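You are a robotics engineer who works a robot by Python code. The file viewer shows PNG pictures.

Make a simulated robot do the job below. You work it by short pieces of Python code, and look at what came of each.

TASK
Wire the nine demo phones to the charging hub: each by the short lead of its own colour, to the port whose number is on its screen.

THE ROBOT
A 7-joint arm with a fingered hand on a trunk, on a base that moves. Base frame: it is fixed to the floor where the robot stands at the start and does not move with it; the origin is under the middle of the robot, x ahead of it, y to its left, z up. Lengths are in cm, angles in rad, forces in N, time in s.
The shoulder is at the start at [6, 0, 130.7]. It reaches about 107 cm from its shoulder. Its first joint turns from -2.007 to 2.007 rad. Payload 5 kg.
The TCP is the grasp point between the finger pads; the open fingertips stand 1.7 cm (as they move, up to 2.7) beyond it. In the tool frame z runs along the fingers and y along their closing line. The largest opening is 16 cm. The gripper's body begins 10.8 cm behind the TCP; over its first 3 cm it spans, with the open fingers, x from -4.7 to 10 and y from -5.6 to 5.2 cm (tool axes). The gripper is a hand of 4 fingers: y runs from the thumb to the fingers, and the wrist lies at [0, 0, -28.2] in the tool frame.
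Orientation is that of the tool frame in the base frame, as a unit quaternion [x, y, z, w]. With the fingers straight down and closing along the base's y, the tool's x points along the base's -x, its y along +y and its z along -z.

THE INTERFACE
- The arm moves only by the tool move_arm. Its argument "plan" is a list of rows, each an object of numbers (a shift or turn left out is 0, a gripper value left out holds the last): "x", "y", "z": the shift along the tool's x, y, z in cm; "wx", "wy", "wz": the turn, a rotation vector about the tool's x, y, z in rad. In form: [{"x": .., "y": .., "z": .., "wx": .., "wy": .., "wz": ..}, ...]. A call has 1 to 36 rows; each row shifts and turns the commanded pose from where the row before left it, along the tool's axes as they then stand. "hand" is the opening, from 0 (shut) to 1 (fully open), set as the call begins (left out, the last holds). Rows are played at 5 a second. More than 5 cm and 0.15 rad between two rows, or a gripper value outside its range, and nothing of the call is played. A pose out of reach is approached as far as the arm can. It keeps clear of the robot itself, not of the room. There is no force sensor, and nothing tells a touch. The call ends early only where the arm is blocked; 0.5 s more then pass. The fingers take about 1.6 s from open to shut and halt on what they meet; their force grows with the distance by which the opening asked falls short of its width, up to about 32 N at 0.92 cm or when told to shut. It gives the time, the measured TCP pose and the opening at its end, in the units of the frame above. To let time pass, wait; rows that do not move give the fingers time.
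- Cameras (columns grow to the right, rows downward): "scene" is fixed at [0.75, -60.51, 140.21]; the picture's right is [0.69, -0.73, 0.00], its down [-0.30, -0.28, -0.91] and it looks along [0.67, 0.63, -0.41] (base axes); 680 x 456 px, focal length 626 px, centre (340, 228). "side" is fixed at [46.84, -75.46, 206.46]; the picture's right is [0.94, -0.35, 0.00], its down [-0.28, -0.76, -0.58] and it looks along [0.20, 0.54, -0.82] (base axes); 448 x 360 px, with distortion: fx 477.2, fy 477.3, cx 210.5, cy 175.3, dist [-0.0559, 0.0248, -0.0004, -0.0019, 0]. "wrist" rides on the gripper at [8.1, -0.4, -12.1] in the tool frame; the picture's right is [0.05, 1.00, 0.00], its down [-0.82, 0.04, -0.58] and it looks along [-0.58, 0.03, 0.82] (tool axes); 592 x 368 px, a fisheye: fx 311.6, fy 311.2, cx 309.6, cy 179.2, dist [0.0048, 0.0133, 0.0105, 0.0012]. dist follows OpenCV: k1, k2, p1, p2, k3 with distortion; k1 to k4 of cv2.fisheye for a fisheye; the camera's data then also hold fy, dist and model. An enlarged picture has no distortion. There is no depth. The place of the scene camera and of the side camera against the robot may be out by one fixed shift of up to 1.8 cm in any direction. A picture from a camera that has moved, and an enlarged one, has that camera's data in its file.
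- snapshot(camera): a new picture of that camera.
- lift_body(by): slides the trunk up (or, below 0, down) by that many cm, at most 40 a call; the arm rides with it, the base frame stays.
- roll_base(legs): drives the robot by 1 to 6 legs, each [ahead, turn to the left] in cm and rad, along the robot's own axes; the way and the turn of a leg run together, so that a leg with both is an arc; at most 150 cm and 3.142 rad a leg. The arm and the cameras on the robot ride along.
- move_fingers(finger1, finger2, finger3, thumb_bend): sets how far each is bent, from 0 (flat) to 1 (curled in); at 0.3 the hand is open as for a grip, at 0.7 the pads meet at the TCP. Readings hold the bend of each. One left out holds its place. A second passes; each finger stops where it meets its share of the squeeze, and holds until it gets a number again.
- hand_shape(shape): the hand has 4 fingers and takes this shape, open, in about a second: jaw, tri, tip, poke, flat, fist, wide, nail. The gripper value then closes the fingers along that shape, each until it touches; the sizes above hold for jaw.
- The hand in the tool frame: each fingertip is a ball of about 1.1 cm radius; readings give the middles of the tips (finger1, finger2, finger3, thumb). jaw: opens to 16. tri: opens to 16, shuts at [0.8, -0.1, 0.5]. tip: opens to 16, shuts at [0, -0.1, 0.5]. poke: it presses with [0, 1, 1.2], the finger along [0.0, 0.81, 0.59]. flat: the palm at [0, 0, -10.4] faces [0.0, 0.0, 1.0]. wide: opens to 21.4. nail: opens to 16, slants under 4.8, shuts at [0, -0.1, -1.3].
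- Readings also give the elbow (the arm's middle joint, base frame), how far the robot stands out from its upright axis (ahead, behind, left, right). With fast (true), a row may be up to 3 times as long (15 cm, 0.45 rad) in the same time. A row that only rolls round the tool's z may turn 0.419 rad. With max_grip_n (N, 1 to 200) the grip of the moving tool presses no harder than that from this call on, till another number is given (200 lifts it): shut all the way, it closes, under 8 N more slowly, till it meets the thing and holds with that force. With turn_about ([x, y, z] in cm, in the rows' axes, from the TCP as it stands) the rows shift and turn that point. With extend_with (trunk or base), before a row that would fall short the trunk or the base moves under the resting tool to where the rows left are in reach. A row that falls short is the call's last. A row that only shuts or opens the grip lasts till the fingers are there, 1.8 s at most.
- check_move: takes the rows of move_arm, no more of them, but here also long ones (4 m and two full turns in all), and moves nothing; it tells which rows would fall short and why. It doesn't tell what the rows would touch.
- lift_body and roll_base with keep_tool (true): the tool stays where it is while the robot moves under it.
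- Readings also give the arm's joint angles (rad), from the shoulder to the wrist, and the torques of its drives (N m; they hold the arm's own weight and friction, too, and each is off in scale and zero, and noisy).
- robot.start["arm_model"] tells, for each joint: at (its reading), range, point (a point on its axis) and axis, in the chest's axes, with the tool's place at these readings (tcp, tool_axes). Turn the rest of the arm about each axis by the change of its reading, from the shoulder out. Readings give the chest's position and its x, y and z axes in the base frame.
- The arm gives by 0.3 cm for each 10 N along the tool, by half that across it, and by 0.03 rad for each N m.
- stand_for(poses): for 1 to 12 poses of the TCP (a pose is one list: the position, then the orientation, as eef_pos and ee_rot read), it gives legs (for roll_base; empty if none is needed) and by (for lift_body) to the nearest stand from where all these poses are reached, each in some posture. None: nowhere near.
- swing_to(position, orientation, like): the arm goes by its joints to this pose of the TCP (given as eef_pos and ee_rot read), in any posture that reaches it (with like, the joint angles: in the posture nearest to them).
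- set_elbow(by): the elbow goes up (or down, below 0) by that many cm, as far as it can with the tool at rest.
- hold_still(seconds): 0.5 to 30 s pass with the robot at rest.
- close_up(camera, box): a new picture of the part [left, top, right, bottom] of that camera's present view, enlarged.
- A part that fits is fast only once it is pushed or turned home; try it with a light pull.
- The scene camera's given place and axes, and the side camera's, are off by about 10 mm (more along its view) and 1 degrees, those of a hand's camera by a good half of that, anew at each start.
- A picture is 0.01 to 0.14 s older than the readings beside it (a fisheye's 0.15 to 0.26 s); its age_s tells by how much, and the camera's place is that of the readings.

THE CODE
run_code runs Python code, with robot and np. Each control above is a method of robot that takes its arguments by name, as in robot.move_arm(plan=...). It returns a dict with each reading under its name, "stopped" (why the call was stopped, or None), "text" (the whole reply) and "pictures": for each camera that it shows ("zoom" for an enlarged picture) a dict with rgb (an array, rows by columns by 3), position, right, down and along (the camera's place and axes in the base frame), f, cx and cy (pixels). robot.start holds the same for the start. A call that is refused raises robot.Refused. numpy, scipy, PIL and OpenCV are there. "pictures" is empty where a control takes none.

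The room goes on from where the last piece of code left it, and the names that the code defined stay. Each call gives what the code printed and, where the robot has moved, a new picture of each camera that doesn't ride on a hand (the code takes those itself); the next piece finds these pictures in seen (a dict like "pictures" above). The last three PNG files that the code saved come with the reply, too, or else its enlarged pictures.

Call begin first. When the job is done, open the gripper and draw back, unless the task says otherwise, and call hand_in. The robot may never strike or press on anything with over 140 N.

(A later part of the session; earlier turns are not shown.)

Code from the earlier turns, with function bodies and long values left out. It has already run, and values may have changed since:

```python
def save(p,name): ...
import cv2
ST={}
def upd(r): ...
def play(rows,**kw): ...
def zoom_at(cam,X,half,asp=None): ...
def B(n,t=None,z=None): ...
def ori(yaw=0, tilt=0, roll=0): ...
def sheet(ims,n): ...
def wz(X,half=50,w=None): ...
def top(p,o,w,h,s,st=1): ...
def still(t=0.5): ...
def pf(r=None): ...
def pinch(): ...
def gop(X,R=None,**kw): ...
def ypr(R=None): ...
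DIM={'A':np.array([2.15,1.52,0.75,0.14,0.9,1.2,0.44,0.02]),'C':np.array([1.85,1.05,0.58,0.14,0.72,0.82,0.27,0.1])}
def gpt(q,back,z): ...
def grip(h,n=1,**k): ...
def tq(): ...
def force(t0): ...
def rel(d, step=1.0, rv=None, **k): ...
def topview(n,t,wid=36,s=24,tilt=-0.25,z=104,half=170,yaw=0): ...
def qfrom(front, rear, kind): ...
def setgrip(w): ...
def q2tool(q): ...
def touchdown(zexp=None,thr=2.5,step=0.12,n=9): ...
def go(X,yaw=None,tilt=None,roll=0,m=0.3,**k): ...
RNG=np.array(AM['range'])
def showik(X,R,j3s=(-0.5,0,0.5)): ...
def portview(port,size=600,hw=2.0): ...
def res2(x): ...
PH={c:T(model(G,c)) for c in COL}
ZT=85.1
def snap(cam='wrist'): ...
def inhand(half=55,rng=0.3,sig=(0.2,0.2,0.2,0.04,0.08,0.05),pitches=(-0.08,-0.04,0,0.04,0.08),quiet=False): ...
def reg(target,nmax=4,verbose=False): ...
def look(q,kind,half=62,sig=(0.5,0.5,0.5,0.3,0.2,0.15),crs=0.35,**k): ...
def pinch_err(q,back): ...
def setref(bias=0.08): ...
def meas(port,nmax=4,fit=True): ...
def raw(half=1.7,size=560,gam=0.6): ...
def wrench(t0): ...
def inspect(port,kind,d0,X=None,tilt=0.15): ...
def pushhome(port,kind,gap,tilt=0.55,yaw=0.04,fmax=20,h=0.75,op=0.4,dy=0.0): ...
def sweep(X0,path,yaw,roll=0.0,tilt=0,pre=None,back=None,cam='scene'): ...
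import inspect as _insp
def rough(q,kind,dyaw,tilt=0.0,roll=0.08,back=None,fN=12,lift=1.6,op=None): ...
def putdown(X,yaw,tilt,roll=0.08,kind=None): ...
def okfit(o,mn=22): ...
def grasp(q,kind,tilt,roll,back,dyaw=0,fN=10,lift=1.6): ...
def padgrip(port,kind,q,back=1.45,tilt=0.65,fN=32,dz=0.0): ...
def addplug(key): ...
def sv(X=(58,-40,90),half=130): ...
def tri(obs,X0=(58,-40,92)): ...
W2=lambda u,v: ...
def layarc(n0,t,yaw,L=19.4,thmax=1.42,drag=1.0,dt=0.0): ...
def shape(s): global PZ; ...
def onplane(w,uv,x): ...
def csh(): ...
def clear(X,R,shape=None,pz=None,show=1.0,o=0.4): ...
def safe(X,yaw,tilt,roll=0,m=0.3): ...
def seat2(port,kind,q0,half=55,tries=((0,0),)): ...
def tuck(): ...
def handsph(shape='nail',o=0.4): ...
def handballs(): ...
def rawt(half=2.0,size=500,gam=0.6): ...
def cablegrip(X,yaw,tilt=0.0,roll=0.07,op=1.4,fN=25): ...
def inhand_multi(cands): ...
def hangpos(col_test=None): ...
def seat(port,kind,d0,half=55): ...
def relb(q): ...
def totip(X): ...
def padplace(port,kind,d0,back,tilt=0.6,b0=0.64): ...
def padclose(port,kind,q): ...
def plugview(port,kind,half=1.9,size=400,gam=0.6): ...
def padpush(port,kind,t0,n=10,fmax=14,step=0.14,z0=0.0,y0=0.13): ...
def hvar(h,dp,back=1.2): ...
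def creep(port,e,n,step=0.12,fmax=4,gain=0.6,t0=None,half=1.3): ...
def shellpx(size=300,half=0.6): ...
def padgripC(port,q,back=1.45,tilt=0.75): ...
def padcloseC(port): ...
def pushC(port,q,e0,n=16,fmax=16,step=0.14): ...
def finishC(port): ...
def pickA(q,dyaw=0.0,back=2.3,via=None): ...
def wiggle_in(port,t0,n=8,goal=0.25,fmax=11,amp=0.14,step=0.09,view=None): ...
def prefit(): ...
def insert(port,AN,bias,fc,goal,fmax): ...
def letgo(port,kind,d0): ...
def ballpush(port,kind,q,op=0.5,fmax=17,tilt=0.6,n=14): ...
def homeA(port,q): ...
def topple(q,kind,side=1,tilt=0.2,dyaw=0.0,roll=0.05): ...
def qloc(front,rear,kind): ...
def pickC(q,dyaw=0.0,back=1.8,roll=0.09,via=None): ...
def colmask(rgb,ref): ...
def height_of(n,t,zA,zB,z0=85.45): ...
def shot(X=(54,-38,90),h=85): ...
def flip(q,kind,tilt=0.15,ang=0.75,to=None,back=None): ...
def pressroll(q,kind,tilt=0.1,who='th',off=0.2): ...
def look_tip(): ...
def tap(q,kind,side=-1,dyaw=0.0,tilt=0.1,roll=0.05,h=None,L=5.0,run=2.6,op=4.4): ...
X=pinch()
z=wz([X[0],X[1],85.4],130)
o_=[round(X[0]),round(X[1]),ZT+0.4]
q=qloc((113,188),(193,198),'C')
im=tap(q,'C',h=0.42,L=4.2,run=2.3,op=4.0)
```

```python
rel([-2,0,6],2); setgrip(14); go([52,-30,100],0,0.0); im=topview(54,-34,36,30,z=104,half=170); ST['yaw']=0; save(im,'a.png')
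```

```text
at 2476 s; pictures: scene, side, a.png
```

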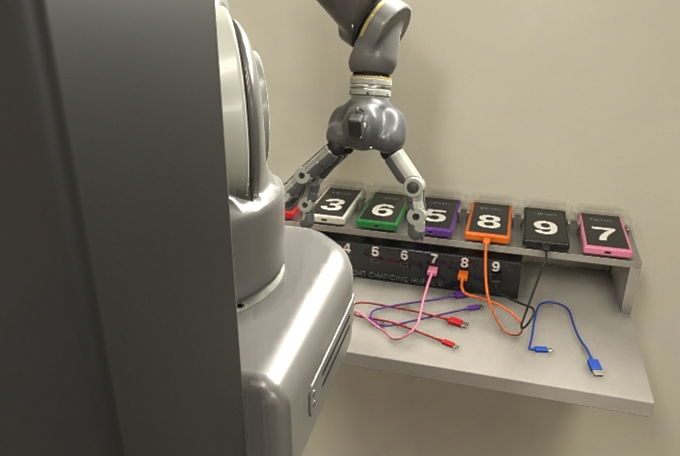

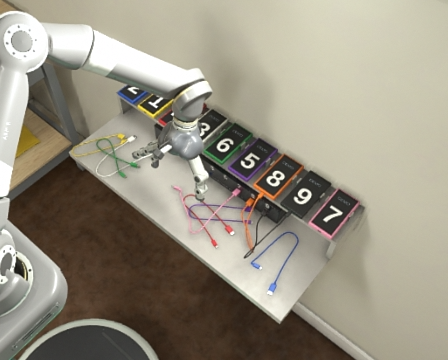

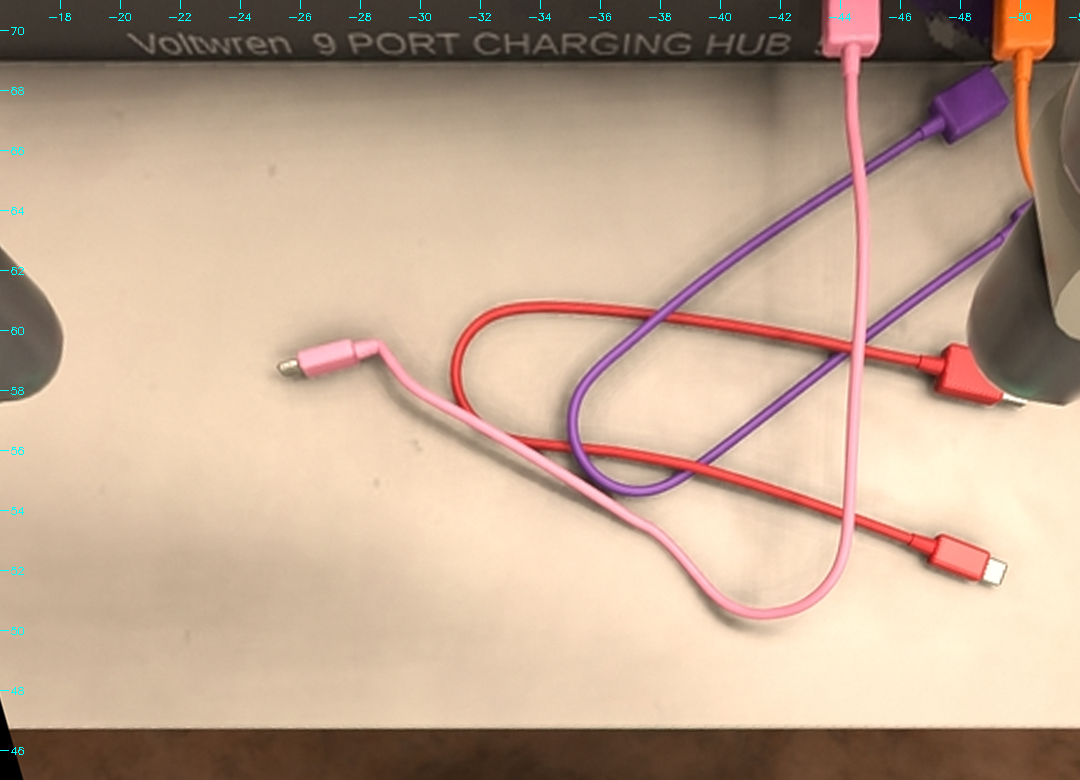

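```python
q=qfrom((300,365),(355,350),'C'); print(q)
for X,yaw,tilt,roll in [([59.2,-26.6,86.5],1.6,0.55,0.11),([53,-23,87.3],0.3,-0.85,0.3),([53,-23,87.3],0.3,-0.7,0.3),([53,-23,87.3],0.6,-0.8,0.35)]:
    print(yaw,tilt,roll,clear(np.array(X),ori(yaw,tilt,roll),show=2.0,o=0.9)); showik(np.array(X),ori(yaw,tilt,roll))
print(ST['r']['joint angles'],RNG.T)
```

```text
[ 58.935 -26.372  85.39    1.837  -0.03    0.   ]
1.6 0.55 0.11 [('f2', 'table', 0.5), ('th', 'hub', 0.84), ('th', 'table', -0.09), ('f1', 'table', 0.24)]
[-0.21  1.24 -0.5   1.52  0.87  1.32  1.81] margin 1.05
[-0.21  1.24 -0.5   1.52 -1.53 -1.32 -0.6 ] margin 1.05
[0.15 1.15 0.   1.52 0.49 0.97 2.14] margin 0.86
[ 0.15  1.15  0.    1.52 -2.14 -0.97 -0.48] margin 0.72
[ 0.51  1.24  0.5   1.52 -0.17  0.81  2.65] margin 0.36
[ 0.51  1.24  0.5   1.52 -2.89 -0.81 -0.07] margin -0.03
0.3 -0.85 0.3 [('f2', 'table', 1.78), ('th', 'table', -0.17), ('palm', 'hub', 0.85), ('palm', 'shelf', 0.03), ('palm', 'phones', -1.11), ('palm', 'clips', 0.64), ('palm', 'wall', 1.34)]
[-0.33  1.59 -0.5   0.77 -0.24  2.23 -2.86] margin 0.14
[-0.33  1.59 -0.5   0.77 -1.8  -2.23  1.86] margin 0.63
[-0.14  1.54  0.    0.77 -0.65  2.13 -2.61] margin 0.39
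[-0.14  1.54  0.    0.77 -2.32 -2.13  2.  ] margin 0.54
[ 0.06  1.59  0.5   0.77 -1.14  2.17 -2.44] margin 0.56
[ 0.06  1.59  0.5   0.77 -2.76 -2.17  2.22] margin 0.10
0.3 -0.7 0.3 [('f2', 'table', 1.78), ('th', 'table', -0.1), ('palm', 'shelf', 1.77), ('palm', 'phones', 0.6)]
[-0.38  1.45 -0.5   1.03 -0.01  1.9  -2.75] margin 0.25
[-0.38  1.45 -0.5   1.03 -1.94 -1.9   1.61] margin 0.93
[-0.12  1.38  0.    1.03 -0.43  1.77 -2.45] margin 0.55
[-0.12  1.38  0.    1.03 -2.47 -1.77  1.79] margin 0.39
[ 0.13  1.45  0.5   1.03 -0.93  1.82 -2.22] margin 0.79
[ 0.13  1.45  0.5   1.03 -2.94 -1.82  2.06] margin -0.07
0.6 -0.8 0.35 [('f2', 'table', 1.9), ('th', 'table', -0.38), ('palm', 'hub', 1.31), ('palm', 'shelf', 0.4), ('palm', 'phones', -0.3), ('palm', 'clips', 1.63)]
[-0.42  1.55 -0.5   0.83 -0.3   2.11 -3.02] margin -0.01
[-0.42  1.56 -0.5   0.83 -1.99 -2.11  1.58] margin 0.75
[-0.21  1.5   0.    0.83 -0.73  2.05 -2.77] margin 0.23
[-0.21  1.5   0.    0.83 -2.49 -2.05  1.75] margin 0.37
[ 0.    1.55  0.5   0.83 -1.25  2.14 -2.62] margin 0.39
[ 0.    1.56  0.5   0.83 -2.91 -2.14  2.01] margin -0.05
[-0.543, 0.871, -0.784, 1.733, -2.159, -1.286, 1.44] [[-1.955 -0.314 -2.566  0.035 -2.862 -2.862 -3.002]
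 [ 1.955  2.705  2.566  2.566  2.862  2.862  3.002]]
at 2476 s; pictures: none, as the robot has not moved
```

```python
def pickedge(q,kind,tilt=0.65,roll=0.12,back=1.45,dyaw=0.0,op=1.7,fN=10):
    d=DIM[kind]; q=q.copy(); q[2]=ZT+d[1]/2; q[5]=np.pi/2
    y=q[3]+dyaw; R=ori(y,tilt,roll); X=gpt(q,back,ZT+1.4); setgrip(op); print(clear(X,R,show=0.8))
    Xh=X+[0,0,7]
    while clear(Xh,R,show=0.8): Xh=Xh+[-0.5,0,0]
    go(Xh,y,tilt,roll); go(X+[0,0,1.8],y,tilt,roll,step=1.5); still(); q,o=look(q,kind,sig=(0.6,0.6,0.15,0.25,0.15,0.15),crs=0.7); okfit(o); a=o['im']
    y=q[3]+dyaw; R=ori(y,tilt,roll); ST['yaw']=y; X=gpt(q,back,ZT+2.0); gop(X,R,step=1); still(); q,o=look(q,kind,sig=(0.4,0.4,0.15,0.15,0.1,0.1)); rel(pinch_err(q,back)); still(); touchdown()
    snap(); ST['kind']=kind; ST['hand']=q2tool(q); grip(0.0,max_grip_n=fN); still(0.8); rel([0,0,0.8]); rel([0,0,0.8]); still(); pf(); return np.hstack([a,raw(half=2.2,size=400)])
im=pickedge(q,'C',dyaw=-0.15); save(im,'a.png')
```

```text
[('f2', 'table', 0.47), ('th', 'table', -0.06), ('f1', 'table', 0.07)]
plug [ 58.9  -26.26  85.7    1.83   0.02   1.56] fit 36/36 balls [-1.17  3.01 -1.91] [-1.84  2.56  2.11]
plug [ 59.05 -26.2   85.53   1.83   0.02   1.56] fit 31/32 balls [-1.19  1.74 -1.88] [-1.9   1.28  2.14]
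touch [ 59.4   -27.562  86.452] [1.545 1.061 5.778]
nail 0.01 [0.13, 0.75, 0.22, 0.86] [[2.98, 11.02, -0.35], [-0.03, 1.02, -1.15], [-2.98, 10.0, 0.19], [0.03, -1.44, -1.43]]
at 2497 s; pictures: scene, side, a.png
```

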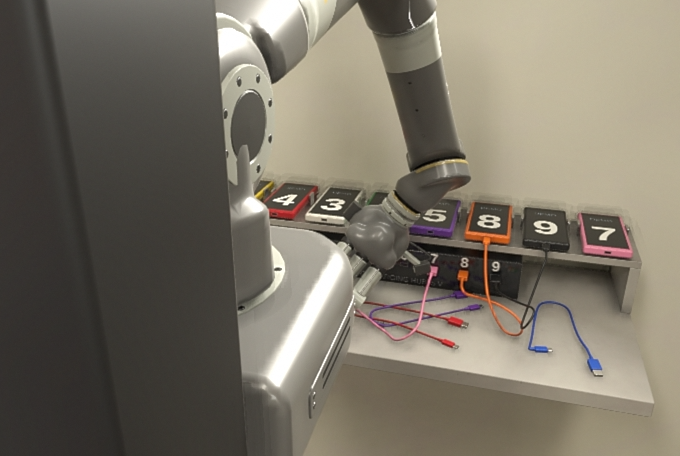

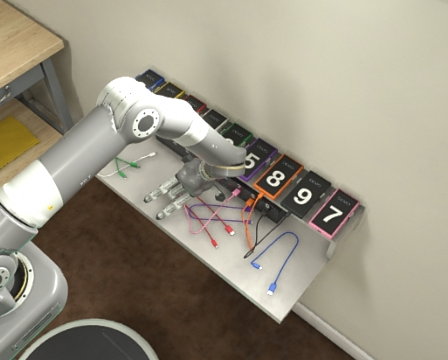

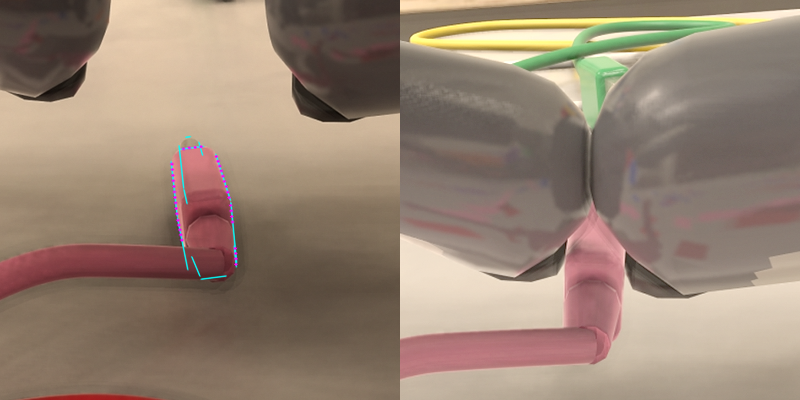

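```python
X=pinch(); go([55,-26,90.5],1.6,0.4,0.12,step=1.5,m=None); go([52,-24,90.5],1.0,0.0,0.15,step=1.5,astep=0.1); a=raw(half=2.5,size=400)
go([51.5,-23.5,89.5],0.4,-0.6,0.3,step=1.5,astep=0.1); still(); b=raw(half=2.5,size=400); print(ST['r']['joint angles'],clear(np.array([51.5,-23.5,87.6]),ST['R'],show=1.5,o=0.8))
save(np.hstack([a,b,cv2.resize(sv((52,-24,88),40),(400,400))]),'a.png')
```

```text
[-0.431, 1.292, -0.492, 1.279, -2.073, -1.672, 1.386] [('th', 'table', 0.26)]
at 2503 s; pictures: scene, side, a.png
```

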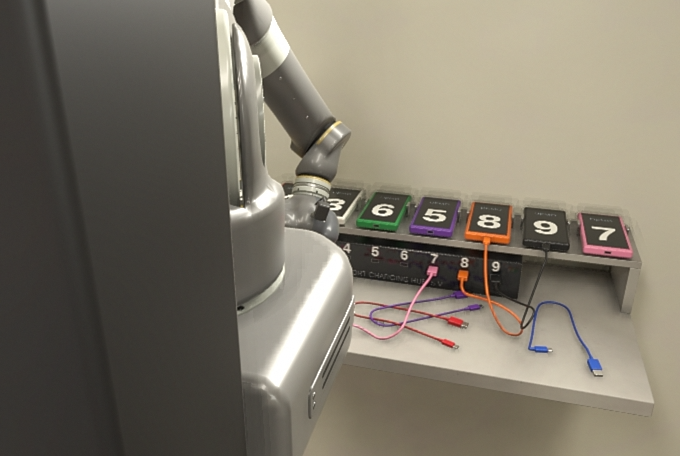

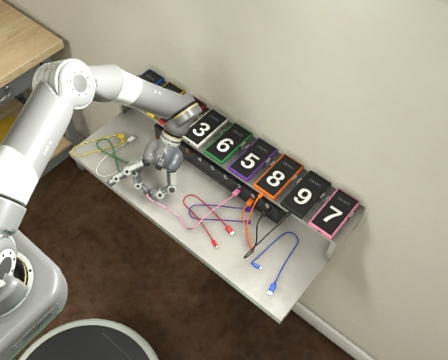

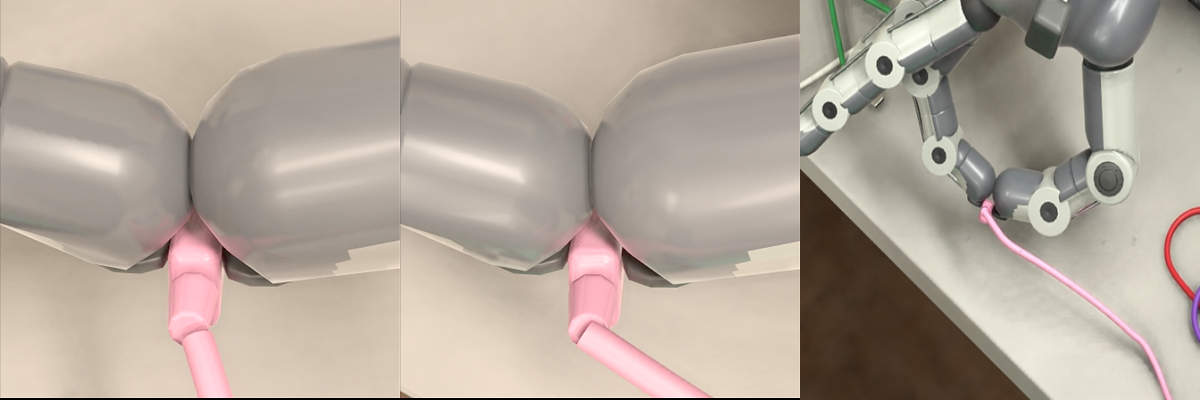

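```python
t0=tq(); go([51.5,-23.5,87.7],0.4,-0.6,0.3,step=0.6,m=None); still(); print(force(t0)); a=raw(half=2.5,size=400)
grip(1.7/16,max_grip_n=200); still(); b=raw(half=2.5,size=400); rel([0.3,-0.8,0.5],0.5); rel([0,-0.3,2.0],0.8); still(); c=raw(half=2.5,size=400)
go([52,-24,92],0.4,-0.1,0.05,step=1.5); setgrip(7); still(); X=pinch(); z=wz([X[0],X[1],85.4],130); o_=[round(X[0]),round(X[1]),ZT+0.4]; im=top(z,o_,10,10,40,1); ST['loc']=(o_,10,10,40)
save(np.hstack([a,b,c,im]),'a.png')
```

```text
[ 0.395  0.141 -0.103]
at 2513 s; pictures: scene, side, a.png
```

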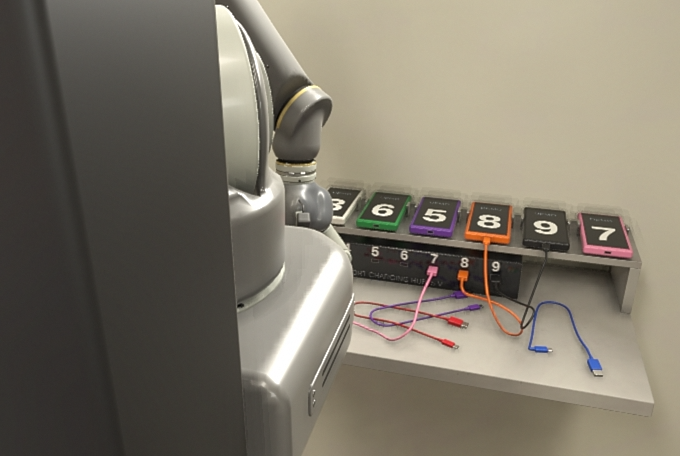

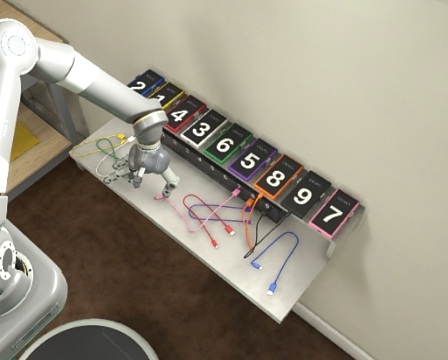

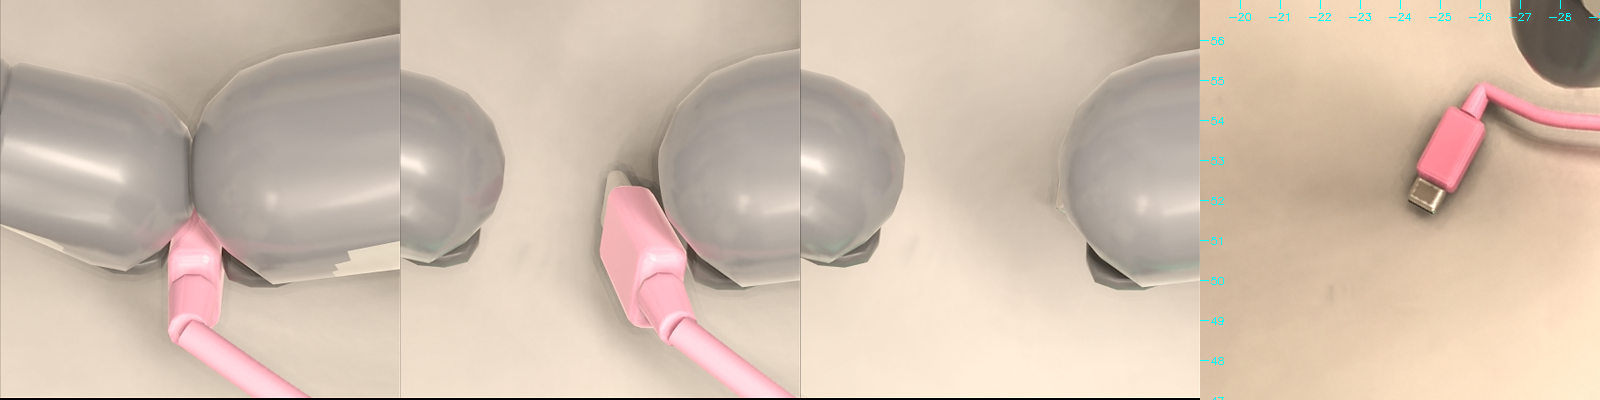

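```python
q=qloc((237,188),(268,110),'C'); print(q)
if q[3]<0: q[3]+=2*np.pi
go([53,-25,94],q[3]-0.2,0.0,0.08)
im=rough(q,'C',-0.2,0.0,0.08,lift=0.8); ST['yaw']=ypr()[0]%(2*np.pi); print(ST['yaw'])
go([54,-25,87.6],1.9,0,0.08,step=1,m=None)
q=putdown([55,-25],1.25,0.0); print(q)
q,o=look(q,'C'); save(np.hstack([im,o['im']]),'a.png')
```

```text
[ 52.75  -25.104  85.39    2.763  -0.03    0.   ]
clearance []
plug [ 52.87 -24.85  85.46   2.65  -0.07   0.  ] fit 79/79 balls [-1.19  2.14  3.22] [-1.49 -1.91  2.95]
plug [ 52.85 -24.82  85.51   2.65  -0.06   0.  ] fit 84/84 balls [-0.73  1.9   1.83] [-1.51 -2.08  1.57]
touch [ 53.66  -25.15   86.259] [ 0.151 -0.303  3.701]
nail 0.14 [0.17, 0.74, 0.17, 0.86] [[3.04, 10.61, -0.19], [-0.02, 1.11, -1.15], [-3.02, 10.64, -0.08], [0.02, -1.63, -1.45]]
2.4471417591014735
touch [ 54.891 -25.035  86.858] [-0.033 -0.536  3.055]
[ 54.986 -24.127  85.39    1.449   0.      0.   ]
plug [ 55.48 -24.42  85.51   1.09  -0.13   0.01] fit 77/77 balls [-1.79  2.19  4.09] [-1.15 -2.11  4.08]
at 2548 s; pictures: scene, side, a.png
```

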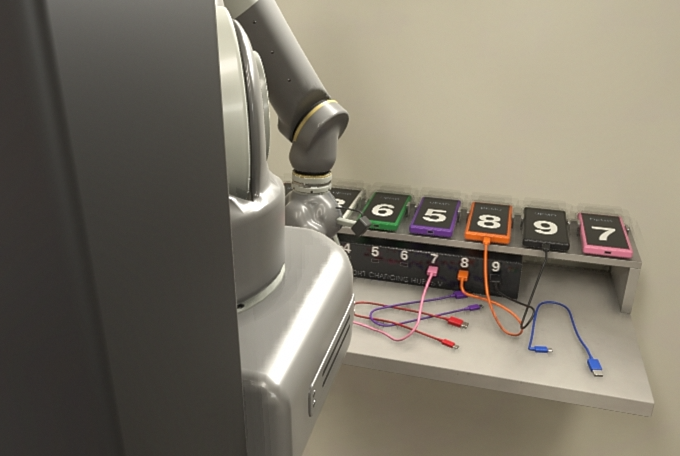

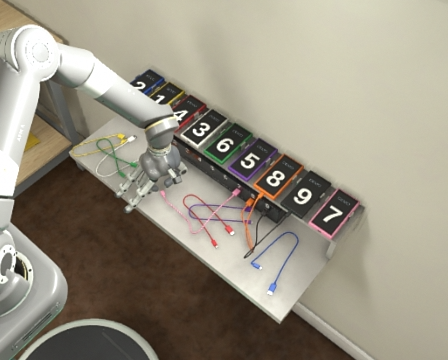

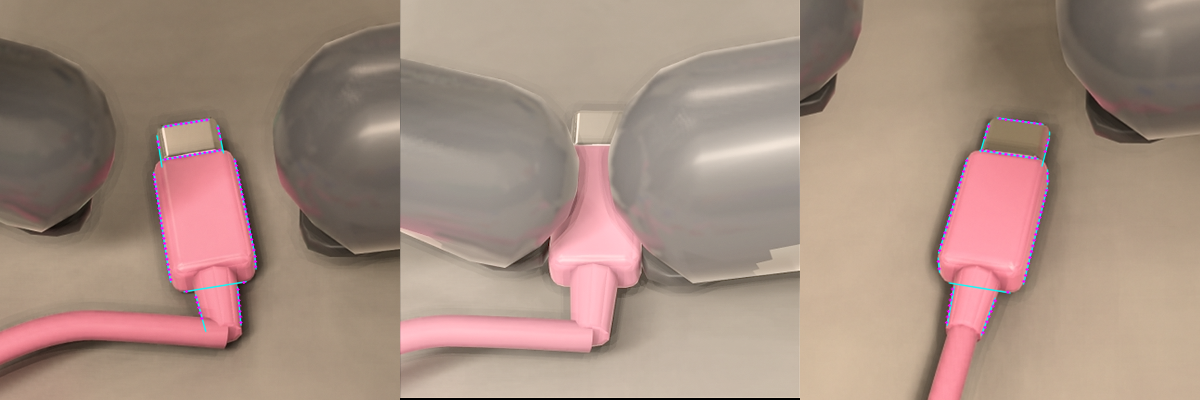

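```python
im=pickC(q,0.0,back=1.6); a=prefit(); save(np.hstack([im,a]),'a.png'); print(ST['yaw'],pinch())
```

```text
clearance []
plug [ 55.47 -24.49  85.41   1.09  -0.12   0.01] fit 53/56 balls [-1.99  1.91  3.14] [-2.1  -2.24  2.91]
plug [ 55.53 -24.6   85.46   1.09  -0.12   0.  ] fit 51/53 balls [-1.7   2.13  1.49] [-1.84 -2.02  1.26]
touch [ 54.595 -25.927  86.452] [ 0.52  -0.074  2.827]
plug [ 55.42 -24.46  85.27   1.09  -0.11  -0.  ] fit 44/44 balls [-1.68  2.02  1.05] [-1.82 -2.13  0.81]
nail 0.17 [0.21, 0.74, 0.21, 0.59] [[2.94, 10.21, 0.03], [-0.01, 1.02, -1.11], [-3.02, 10.13, 0.07], [0.02, -1.59, -1.31]]
in hand: tilt 0.455 yaw -0.014 roll -0.070 pos [-0.984 -0.299  0.39 ] fit 20 20 0.0048 balls [-1.55  1.23  1.01] [-1.63 -1.39  0.99]
fingers 13.01 [0.01, 0.74, 0.01, 0.6] [[3.02, 12.64, -1.62], [-0.01, 1.02, -1.11], [-2.98, 12.46, -1.64], [-0.08, -1.59, -1.23]]
in hand: tilt 0.451 yaw -0.007 roll -0.074 pos [-0.96  -0.304  0.371] fit 22 22 0.0039 balls [-1.51  1.24  1.01] [-1.48 -1.37  0.96]
1.0863489393776433 [ 54.696 -25.924  87.964]
at 2565 s; pictures: scene, side, a.png
```

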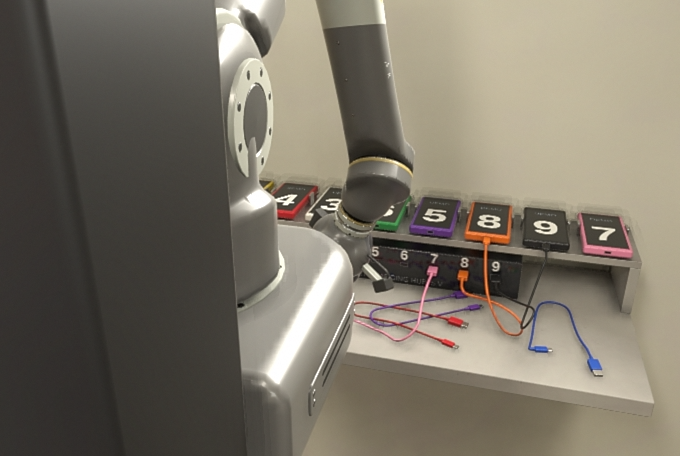

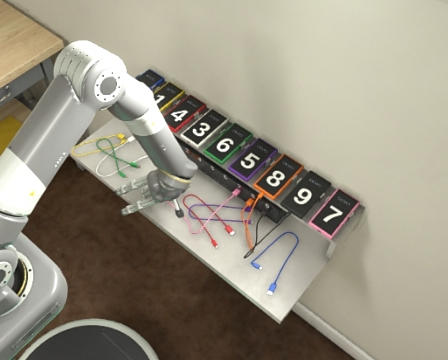

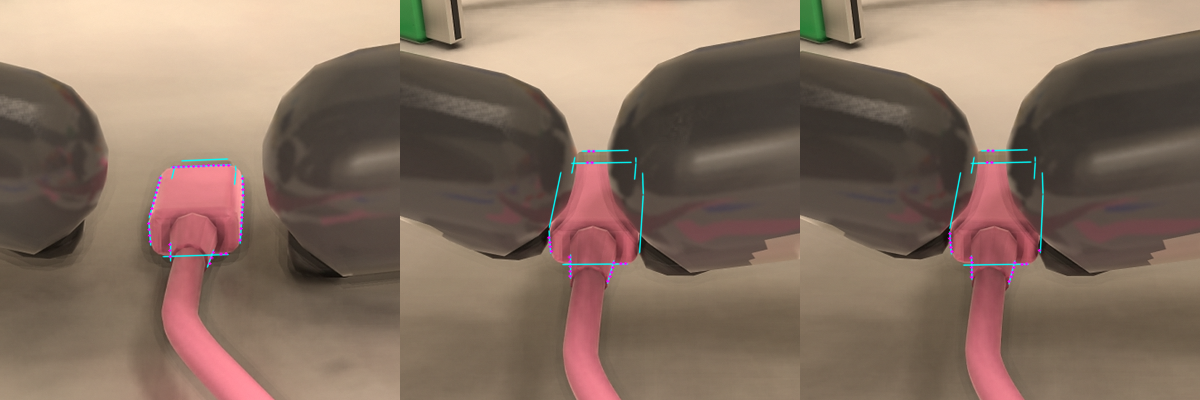

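```python
play([{}],max_grip_n=22); t0=tq()
go([55.5,-28,94],0.9,0.45,0.05,step=1.5); go([59,-42,100],0.2,0.45,0,step=2,astep=0.08); go([60,-55,100.5],-0.1,0.45,0,step=2); still(); a=raw(half=2.2,size=400); s1=sv((60,-55,92),60)
go([61,-63,99.5],-0.1,0.45,0,step=1.2); still(); b=raw(half=2.2,size=400); s2=zoom_at('scene',B([60,-57,92]),110)['rgb']
save(np.hstack([a,b,cv2.resize(s1,(400,400)),cv2.resize(s2,(400,400))]),'a.png')
```

```text
at 2574 s; pictures: scene, side, a.png
```

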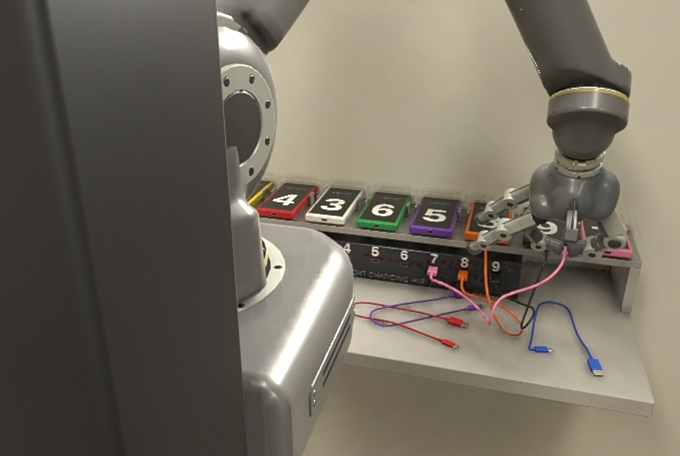

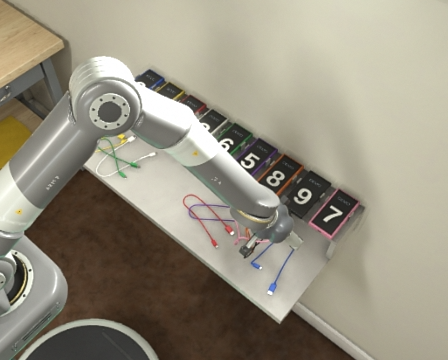

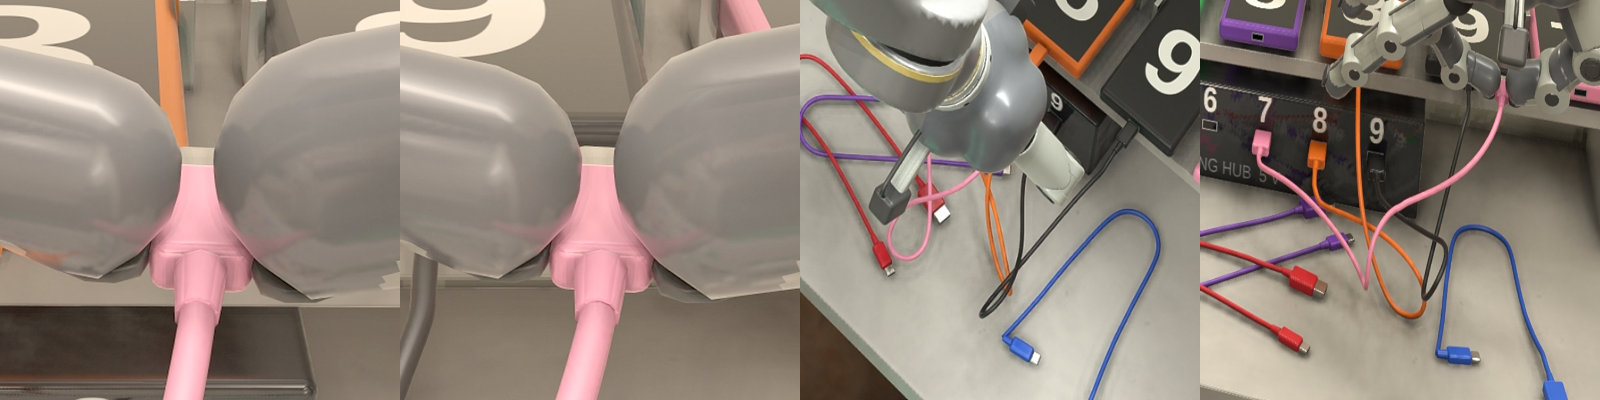

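```python
port=PH['pink']; print(port, clear(port+[-2.0,0,0],ori(0,0.45,0.05),o=0.1,show=1.5))
t0=tq(); go([62.5,-67,98.5],-0.05,0.45,0,step=0.8); still(); s1=zoom_at('scene',B([60,-57,92]),110)['rgb']; print(wrench(t0).round(1))
go([63.3,-70.3,96.8],0,0.45,0.03,step=0.6); still(); s2=zoom_at('scene',B([60,-57,92]),110)['rgb']; print(wrench(t0).round(1)); a=prefit()
save(np.hstack([a,cv2.resize(s1,(400,400)),cv2.resize(s2,(400,400))]),'a.png')
```

```text
[ 69.225 -70.495  95.66 ] [('f2', 'phones', 0.86), ('th', 'phones', 0.74), ('f3', 'phones', 0.19)]
[ 0.5 -0.3 -2.3  0.1  0.2 -0. ]
[ 2.  -2.  -5.8  0.5  0.1  0.2]
fingers 13.01 [0.01, 0.74, 0.0, 0.6] [[3.01, 12.6, -1.76], [-0.01, 1.02, -1.11], [-3.0, 12.5, -1.51], [-0.08, -1.59, -1.23]]
in hand: tilt 0.371 yaw -0.003 roll -0.086 pos [-0.965 -0.314  0.253] fit 24 24 0.0025 balls [-1.39  1.24  1.03] [-1.36 -1.37  0.95]
at 2580 s; pictures: scene, side, a.png
```

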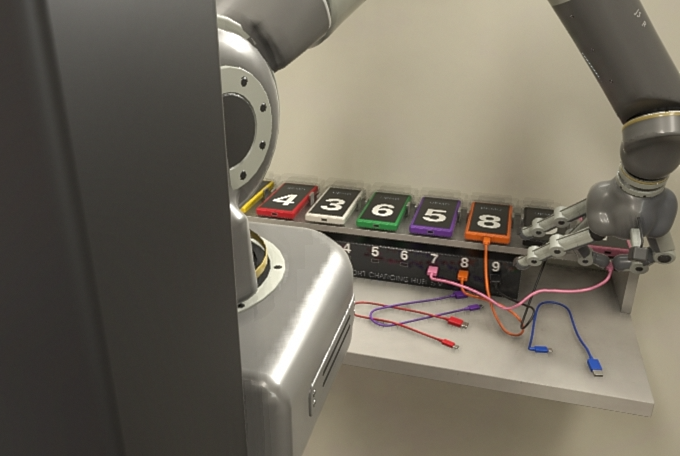

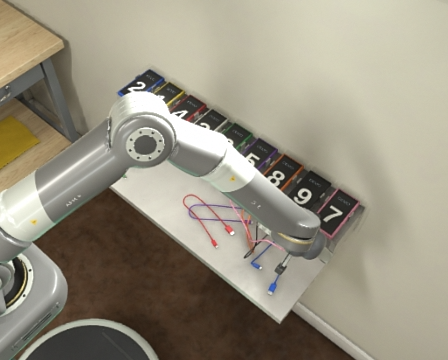

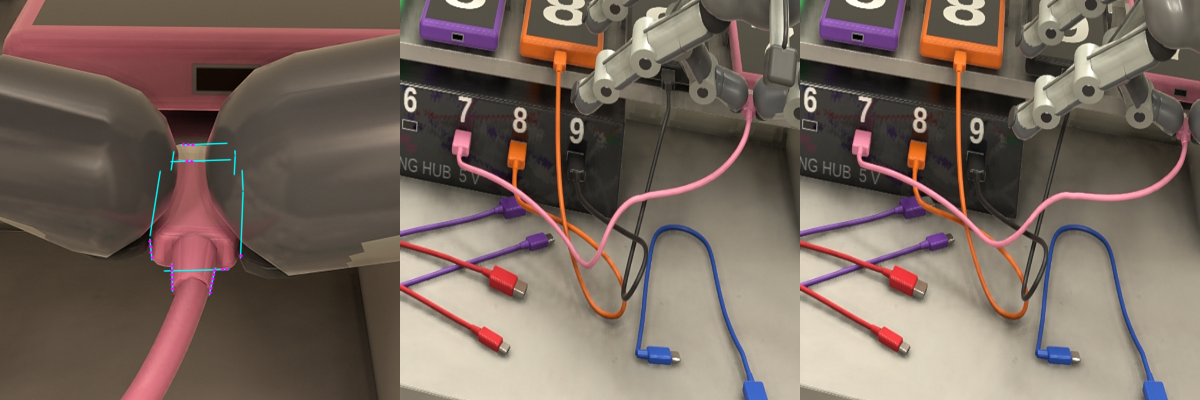

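```python
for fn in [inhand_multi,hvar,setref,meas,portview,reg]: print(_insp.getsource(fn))
h0=ST['hand']; r=inhand_multi([hvar(h0,dp) for dp in (-0.16,-0.08,0,0.08,0.16)]); save(cv2.resize(r[1]['im'],(600,600)),'a.png')
```

```text
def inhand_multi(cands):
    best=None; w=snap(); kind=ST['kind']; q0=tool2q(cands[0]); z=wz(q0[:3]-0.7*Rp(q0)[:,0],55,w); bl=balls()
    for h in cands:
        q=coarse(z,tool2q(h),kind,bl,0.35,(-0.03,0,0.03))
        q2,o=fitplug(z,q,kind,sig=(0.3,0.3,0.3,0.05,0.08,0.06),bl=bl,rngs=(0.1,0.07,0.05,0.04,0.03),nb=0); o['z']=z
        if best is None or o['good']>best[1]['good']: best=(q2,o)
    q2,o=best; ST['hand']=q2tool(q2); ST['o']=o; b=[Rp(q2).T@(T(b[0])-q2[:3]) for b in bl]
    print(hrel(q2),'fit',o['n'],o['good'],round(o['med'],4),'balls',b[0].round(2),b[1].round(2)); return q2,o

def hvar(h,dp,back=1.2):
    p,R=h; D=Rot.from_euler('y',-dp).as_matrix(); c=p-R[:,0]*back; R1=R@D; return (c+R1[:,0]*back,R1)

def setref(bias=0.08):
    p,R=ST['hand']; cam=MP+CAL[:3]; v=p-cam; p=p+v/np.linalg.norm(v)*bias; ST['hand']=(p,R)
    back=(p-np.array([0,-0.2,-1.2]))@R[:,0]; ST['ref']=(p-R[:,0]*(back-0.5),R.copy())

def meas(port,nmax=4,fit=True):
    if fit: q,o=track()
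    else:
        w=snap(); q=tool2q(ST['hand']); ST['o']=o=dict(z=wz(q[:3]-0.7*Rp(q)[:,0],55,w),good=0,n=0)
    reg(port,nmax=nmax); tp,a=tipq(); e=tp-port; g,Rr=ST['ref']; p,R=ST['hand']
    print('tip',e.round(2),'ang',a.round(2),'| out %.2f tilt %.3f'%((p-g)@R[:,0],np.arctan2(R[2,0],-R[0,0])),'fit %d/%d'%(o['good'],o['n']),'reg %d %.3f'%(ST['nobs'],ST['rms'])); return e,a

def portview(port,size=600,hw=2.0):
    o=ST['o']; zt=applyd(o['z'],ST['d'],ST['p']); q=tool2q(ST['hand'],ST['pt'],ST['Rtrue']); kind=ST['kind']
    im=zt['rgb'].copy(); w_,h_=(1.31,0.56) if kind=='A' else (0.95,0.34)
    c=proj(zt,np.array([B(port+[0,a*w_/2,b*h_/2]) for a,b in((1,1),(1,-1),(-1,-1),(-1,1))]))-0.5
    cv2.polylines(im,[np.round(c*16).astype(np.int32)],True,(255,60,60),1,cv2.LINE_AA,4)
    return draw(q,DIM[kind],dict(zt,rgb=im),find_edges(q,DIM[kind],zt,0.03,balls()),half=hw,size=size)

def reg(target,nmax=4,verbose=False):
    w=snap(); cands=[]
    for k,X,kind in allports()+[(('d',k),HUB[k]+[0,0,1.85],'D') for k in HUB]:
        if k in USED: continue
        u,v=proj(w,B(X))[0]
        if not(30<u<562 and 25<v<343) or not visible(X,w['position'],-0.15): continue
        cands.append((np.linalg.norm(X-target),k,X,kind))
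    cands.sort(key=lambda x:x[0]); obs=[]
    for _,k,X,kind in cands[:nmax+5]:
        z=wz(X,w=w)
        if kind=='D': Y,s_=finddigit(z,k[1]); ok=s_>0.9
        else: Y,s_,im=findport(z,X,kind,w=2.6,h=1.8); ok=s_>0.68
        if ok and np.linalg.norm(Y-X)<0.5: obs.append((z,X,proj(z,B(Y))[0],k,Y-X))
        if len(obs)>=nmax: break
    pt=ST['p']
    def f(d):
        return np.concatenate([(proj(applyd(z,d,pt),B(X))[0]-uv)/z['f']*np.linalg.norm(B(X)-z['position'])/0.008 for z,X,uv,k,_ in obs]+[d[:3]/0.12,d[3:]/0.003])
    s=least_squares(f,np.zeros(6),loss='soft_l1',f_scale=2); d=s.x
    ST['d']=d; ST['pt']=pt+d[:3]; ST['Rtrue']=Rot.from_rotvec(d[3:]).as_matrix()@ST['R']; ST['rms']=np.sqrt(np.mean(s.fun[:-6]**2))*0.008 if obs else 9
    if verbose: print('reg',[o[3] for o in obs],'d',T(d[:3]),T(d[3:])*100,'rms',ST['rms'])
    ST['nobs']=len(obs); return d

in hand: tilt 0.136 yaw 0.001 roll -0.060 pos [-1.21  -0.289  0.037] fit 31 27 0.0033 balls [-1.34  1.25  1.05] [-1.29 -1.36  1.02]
at 2580 s; pictures: a.png
```

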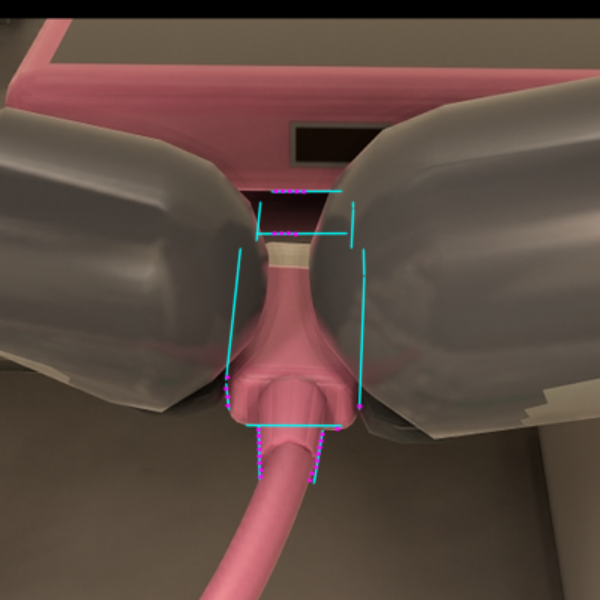

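```python
ST['hand']=h0; q,o=inhand(rng=0.1,pitches=(0,)); a=o['im']
if o['good']<18 or abs(np.arctan2(ST['hand'][1][2,0],-ST['hand'][1][0,0])-0.37)>0.08: ST['hand']=h0
ims=insert(port,(0,0,0),0.1,7.0,0.22,11); save(sheet([cv2.resize(a,(280,280))]+ims,5),'a.png')
```

```text
in hand: tilt 0.370 yaw -0.004 roll -0.093 pos [-0.963 -0.314  0.249] fit 24 24 0.002 balls [-1.38  1.24  1.04] [-1.35 -1.37  0.94]
[0.004 0.37  0.093] []
tip [-2.41 -0.09  0.05] ang [0. 0. 0.] | out 1.01 tilt 0.370 fit 0/0 reg 3 0.001
hand [0.004 0.37  0.093] []
tip [-0.82 -0.   -0.02] ang [0. 0. 0.] | out 1.01 tilt 0.370 fit 0/0 reg 2 0.001
tip [-0.45 -0.01  0.05] ang [0. 0. 0.] | out 1.01 tilt 0.370 fit 0/0 reg 2 0.001
F [-2.3 -0.6  0.8] Mz 0.00 tip [-0.4  -0.1   0.08] reg 2 0.002
F [-1.5 -1.1  0.9] Mz 0.05 tip [-0.38 -0.09  0.05] reg 2 0.002
F [-1.8 -1.7 -0.1] Mz -0.02 tip [-0.21  0.01 -0.08] reg 2 0.002
F [-5.8  0.3 -0.7] Mz -0.10 tip [-0.2   0.01 -0.07] reg 2 0.002
F [-2.9 -0.8  0.3] Mz -0.10 tip [ 0.23  0.08 -0.  ] reg 2 0.001
F [-3.2 -0.8 -0.1] Mz 0.02 tip [ 0.25  0.07 -0.  ] reg 2 0.001
F [-4.7 -0.9  0.1] Mz 0.02 tip [ 0.25  0.07 -0.  ] reg 2 0.001
F [-3.6 -0.   0.4] Mz -0.11 tip [0.51 0.08 0.01] reg 2 0.002
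[-4.  -2.4 -0.2] Mz -0.03 [ 0.56  0.04 -0.01]
at 2594 s; pictures: scene, side, a.png
```

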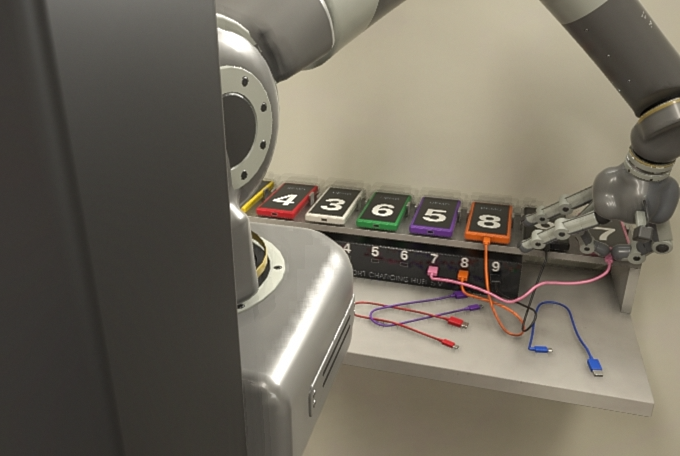

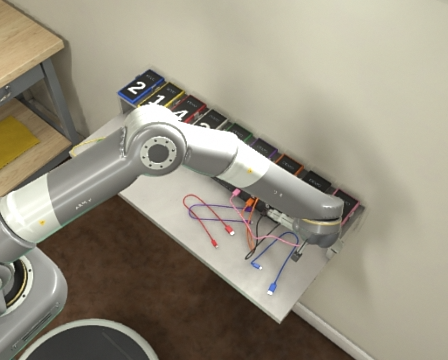

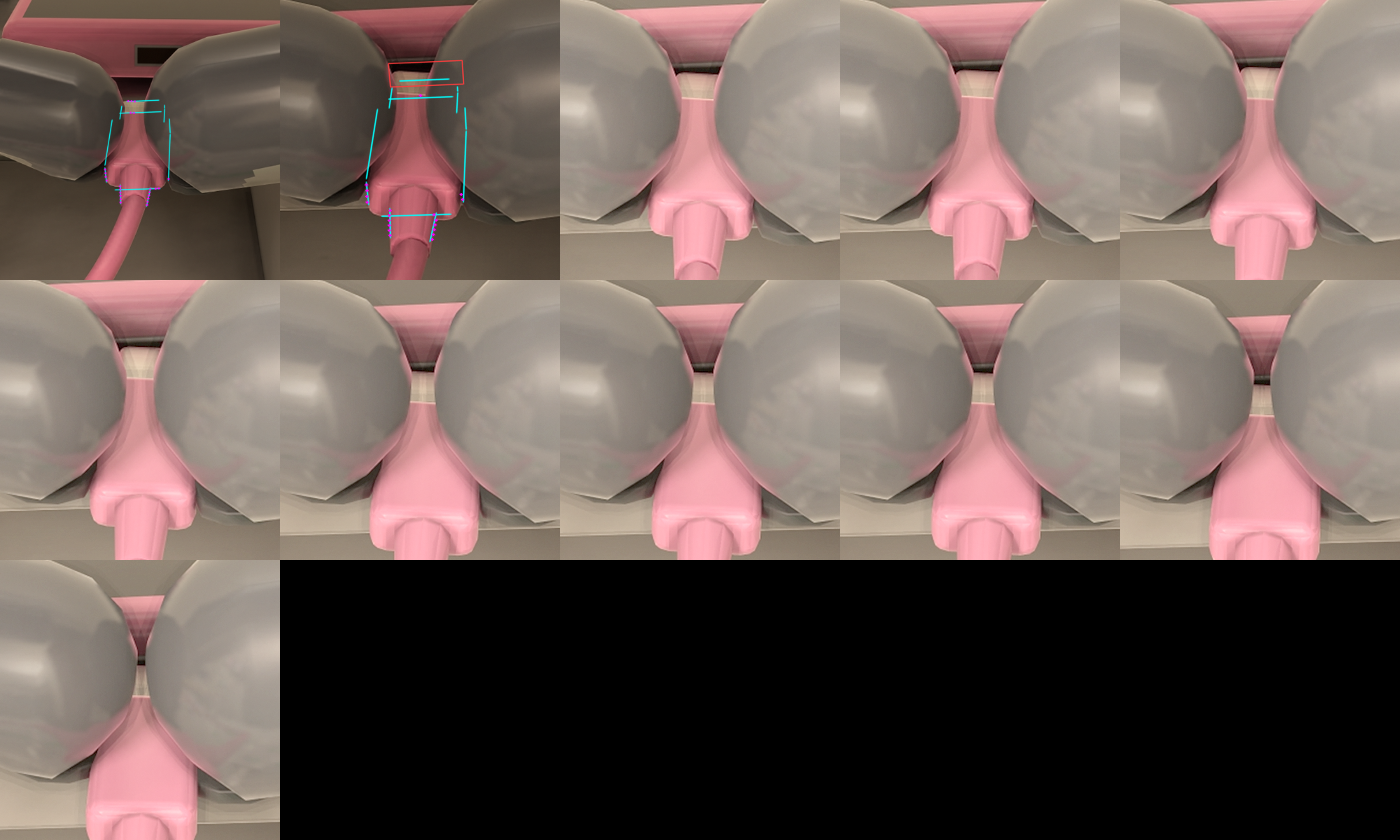

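```python
pf(); a=plugview(port,'C',half=1.9,size=700); s2=zoom_at('scene',B(port+[-2,0,0]),40)['rgb']; print(wrench(ST['t0']).round(1))
q,o=seat(port,'C',0.05); print(q, relb(q))
save(np.hstack([a,cv2.resize(s2,(700,700))]),'a.png'); save(cv2.resize(o['im'],(600,600)),'b.png')
```

```text
fingers 12.95 [0.01, 0.75, 0.0, 0.6] [[3.01, 12.6, -1.76], [0.0, 0.88, -1.24], [-3.0, 12.5, -1.51], [-0.04, -1.46, -1.48]]
[-4.2 -1.6 -0.6  0.2  0.3  0. ]
gap to face 0.79 (in -0.07) ang [ 0.    0.11 -0.01] fit 28/29
[ 68.433 -70.504  95.576   0.003   0.105  -0.007] [array([-0.83,  1.06,  1.43]), array([-0.88, -1.3 ,  1.43])]
at 2594 s; pictures: a.png, b.png
```

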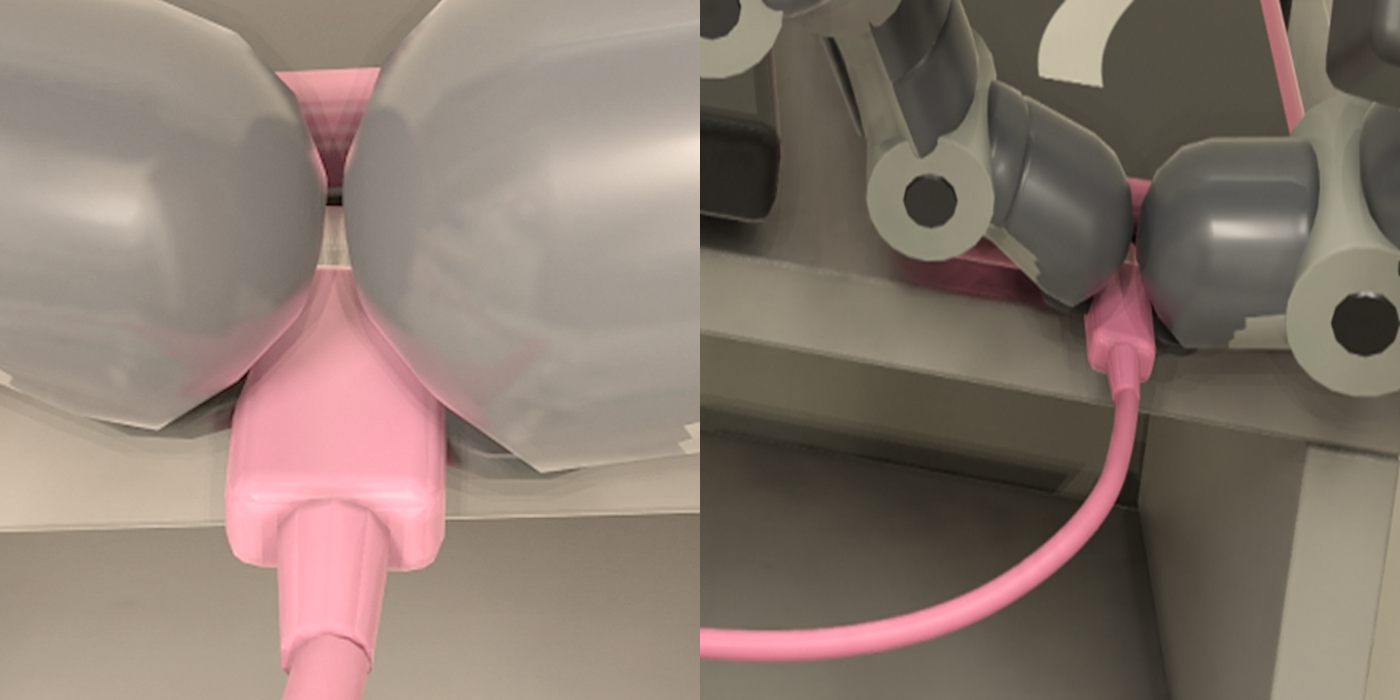

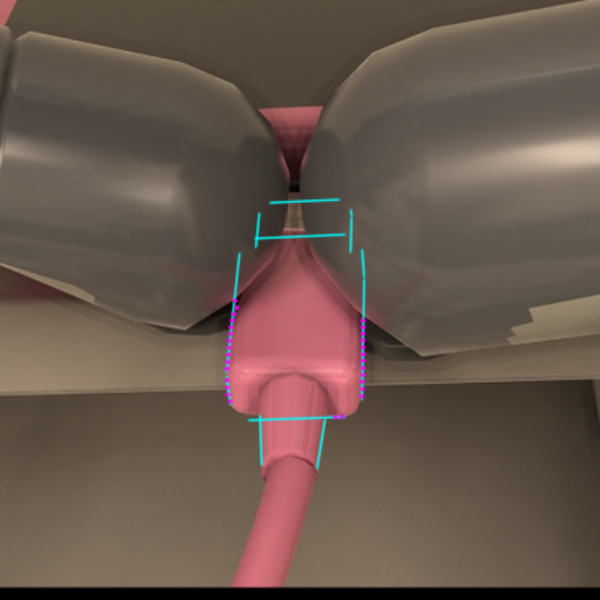

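```python
play([{}],max_grip_n=16); rel([-0.6,0,0],0.3); rel([-2.0,0,0.8],0.6); still(); a=raw(half=2.2,size=400)
go([62.5,-67,98.5],-0.05,0.4,0.03,step=1.0,m=None); go([61,-63,99.5],-0.1,0.4,0,step=1.5); go([59.5,-55,100],-0.1,0.4,0,step=2); go([57,-42,99],0.2,0.4,0,step=2); go([54.5,-29,93],0.9,0.4,0.05,step=2,astep=0.08); go([55,-25.5,89],1.05,0.35,0.09,step=1.2); still()
b=raw(half=2.2,size=400); save(np.hstack([a,b]),'a.png'); pf()
```

```text
fingers 12.85 [0.01, 0.75, 0.0, 0.6] [[2.98, 12.51, -1.6], [0.0, 0.88, -1.24], [-2.99, 12.72, -1.68], [-0.02, -1.48, -1.31]]
at 2607 s; pictures: scene, side, a.png
```

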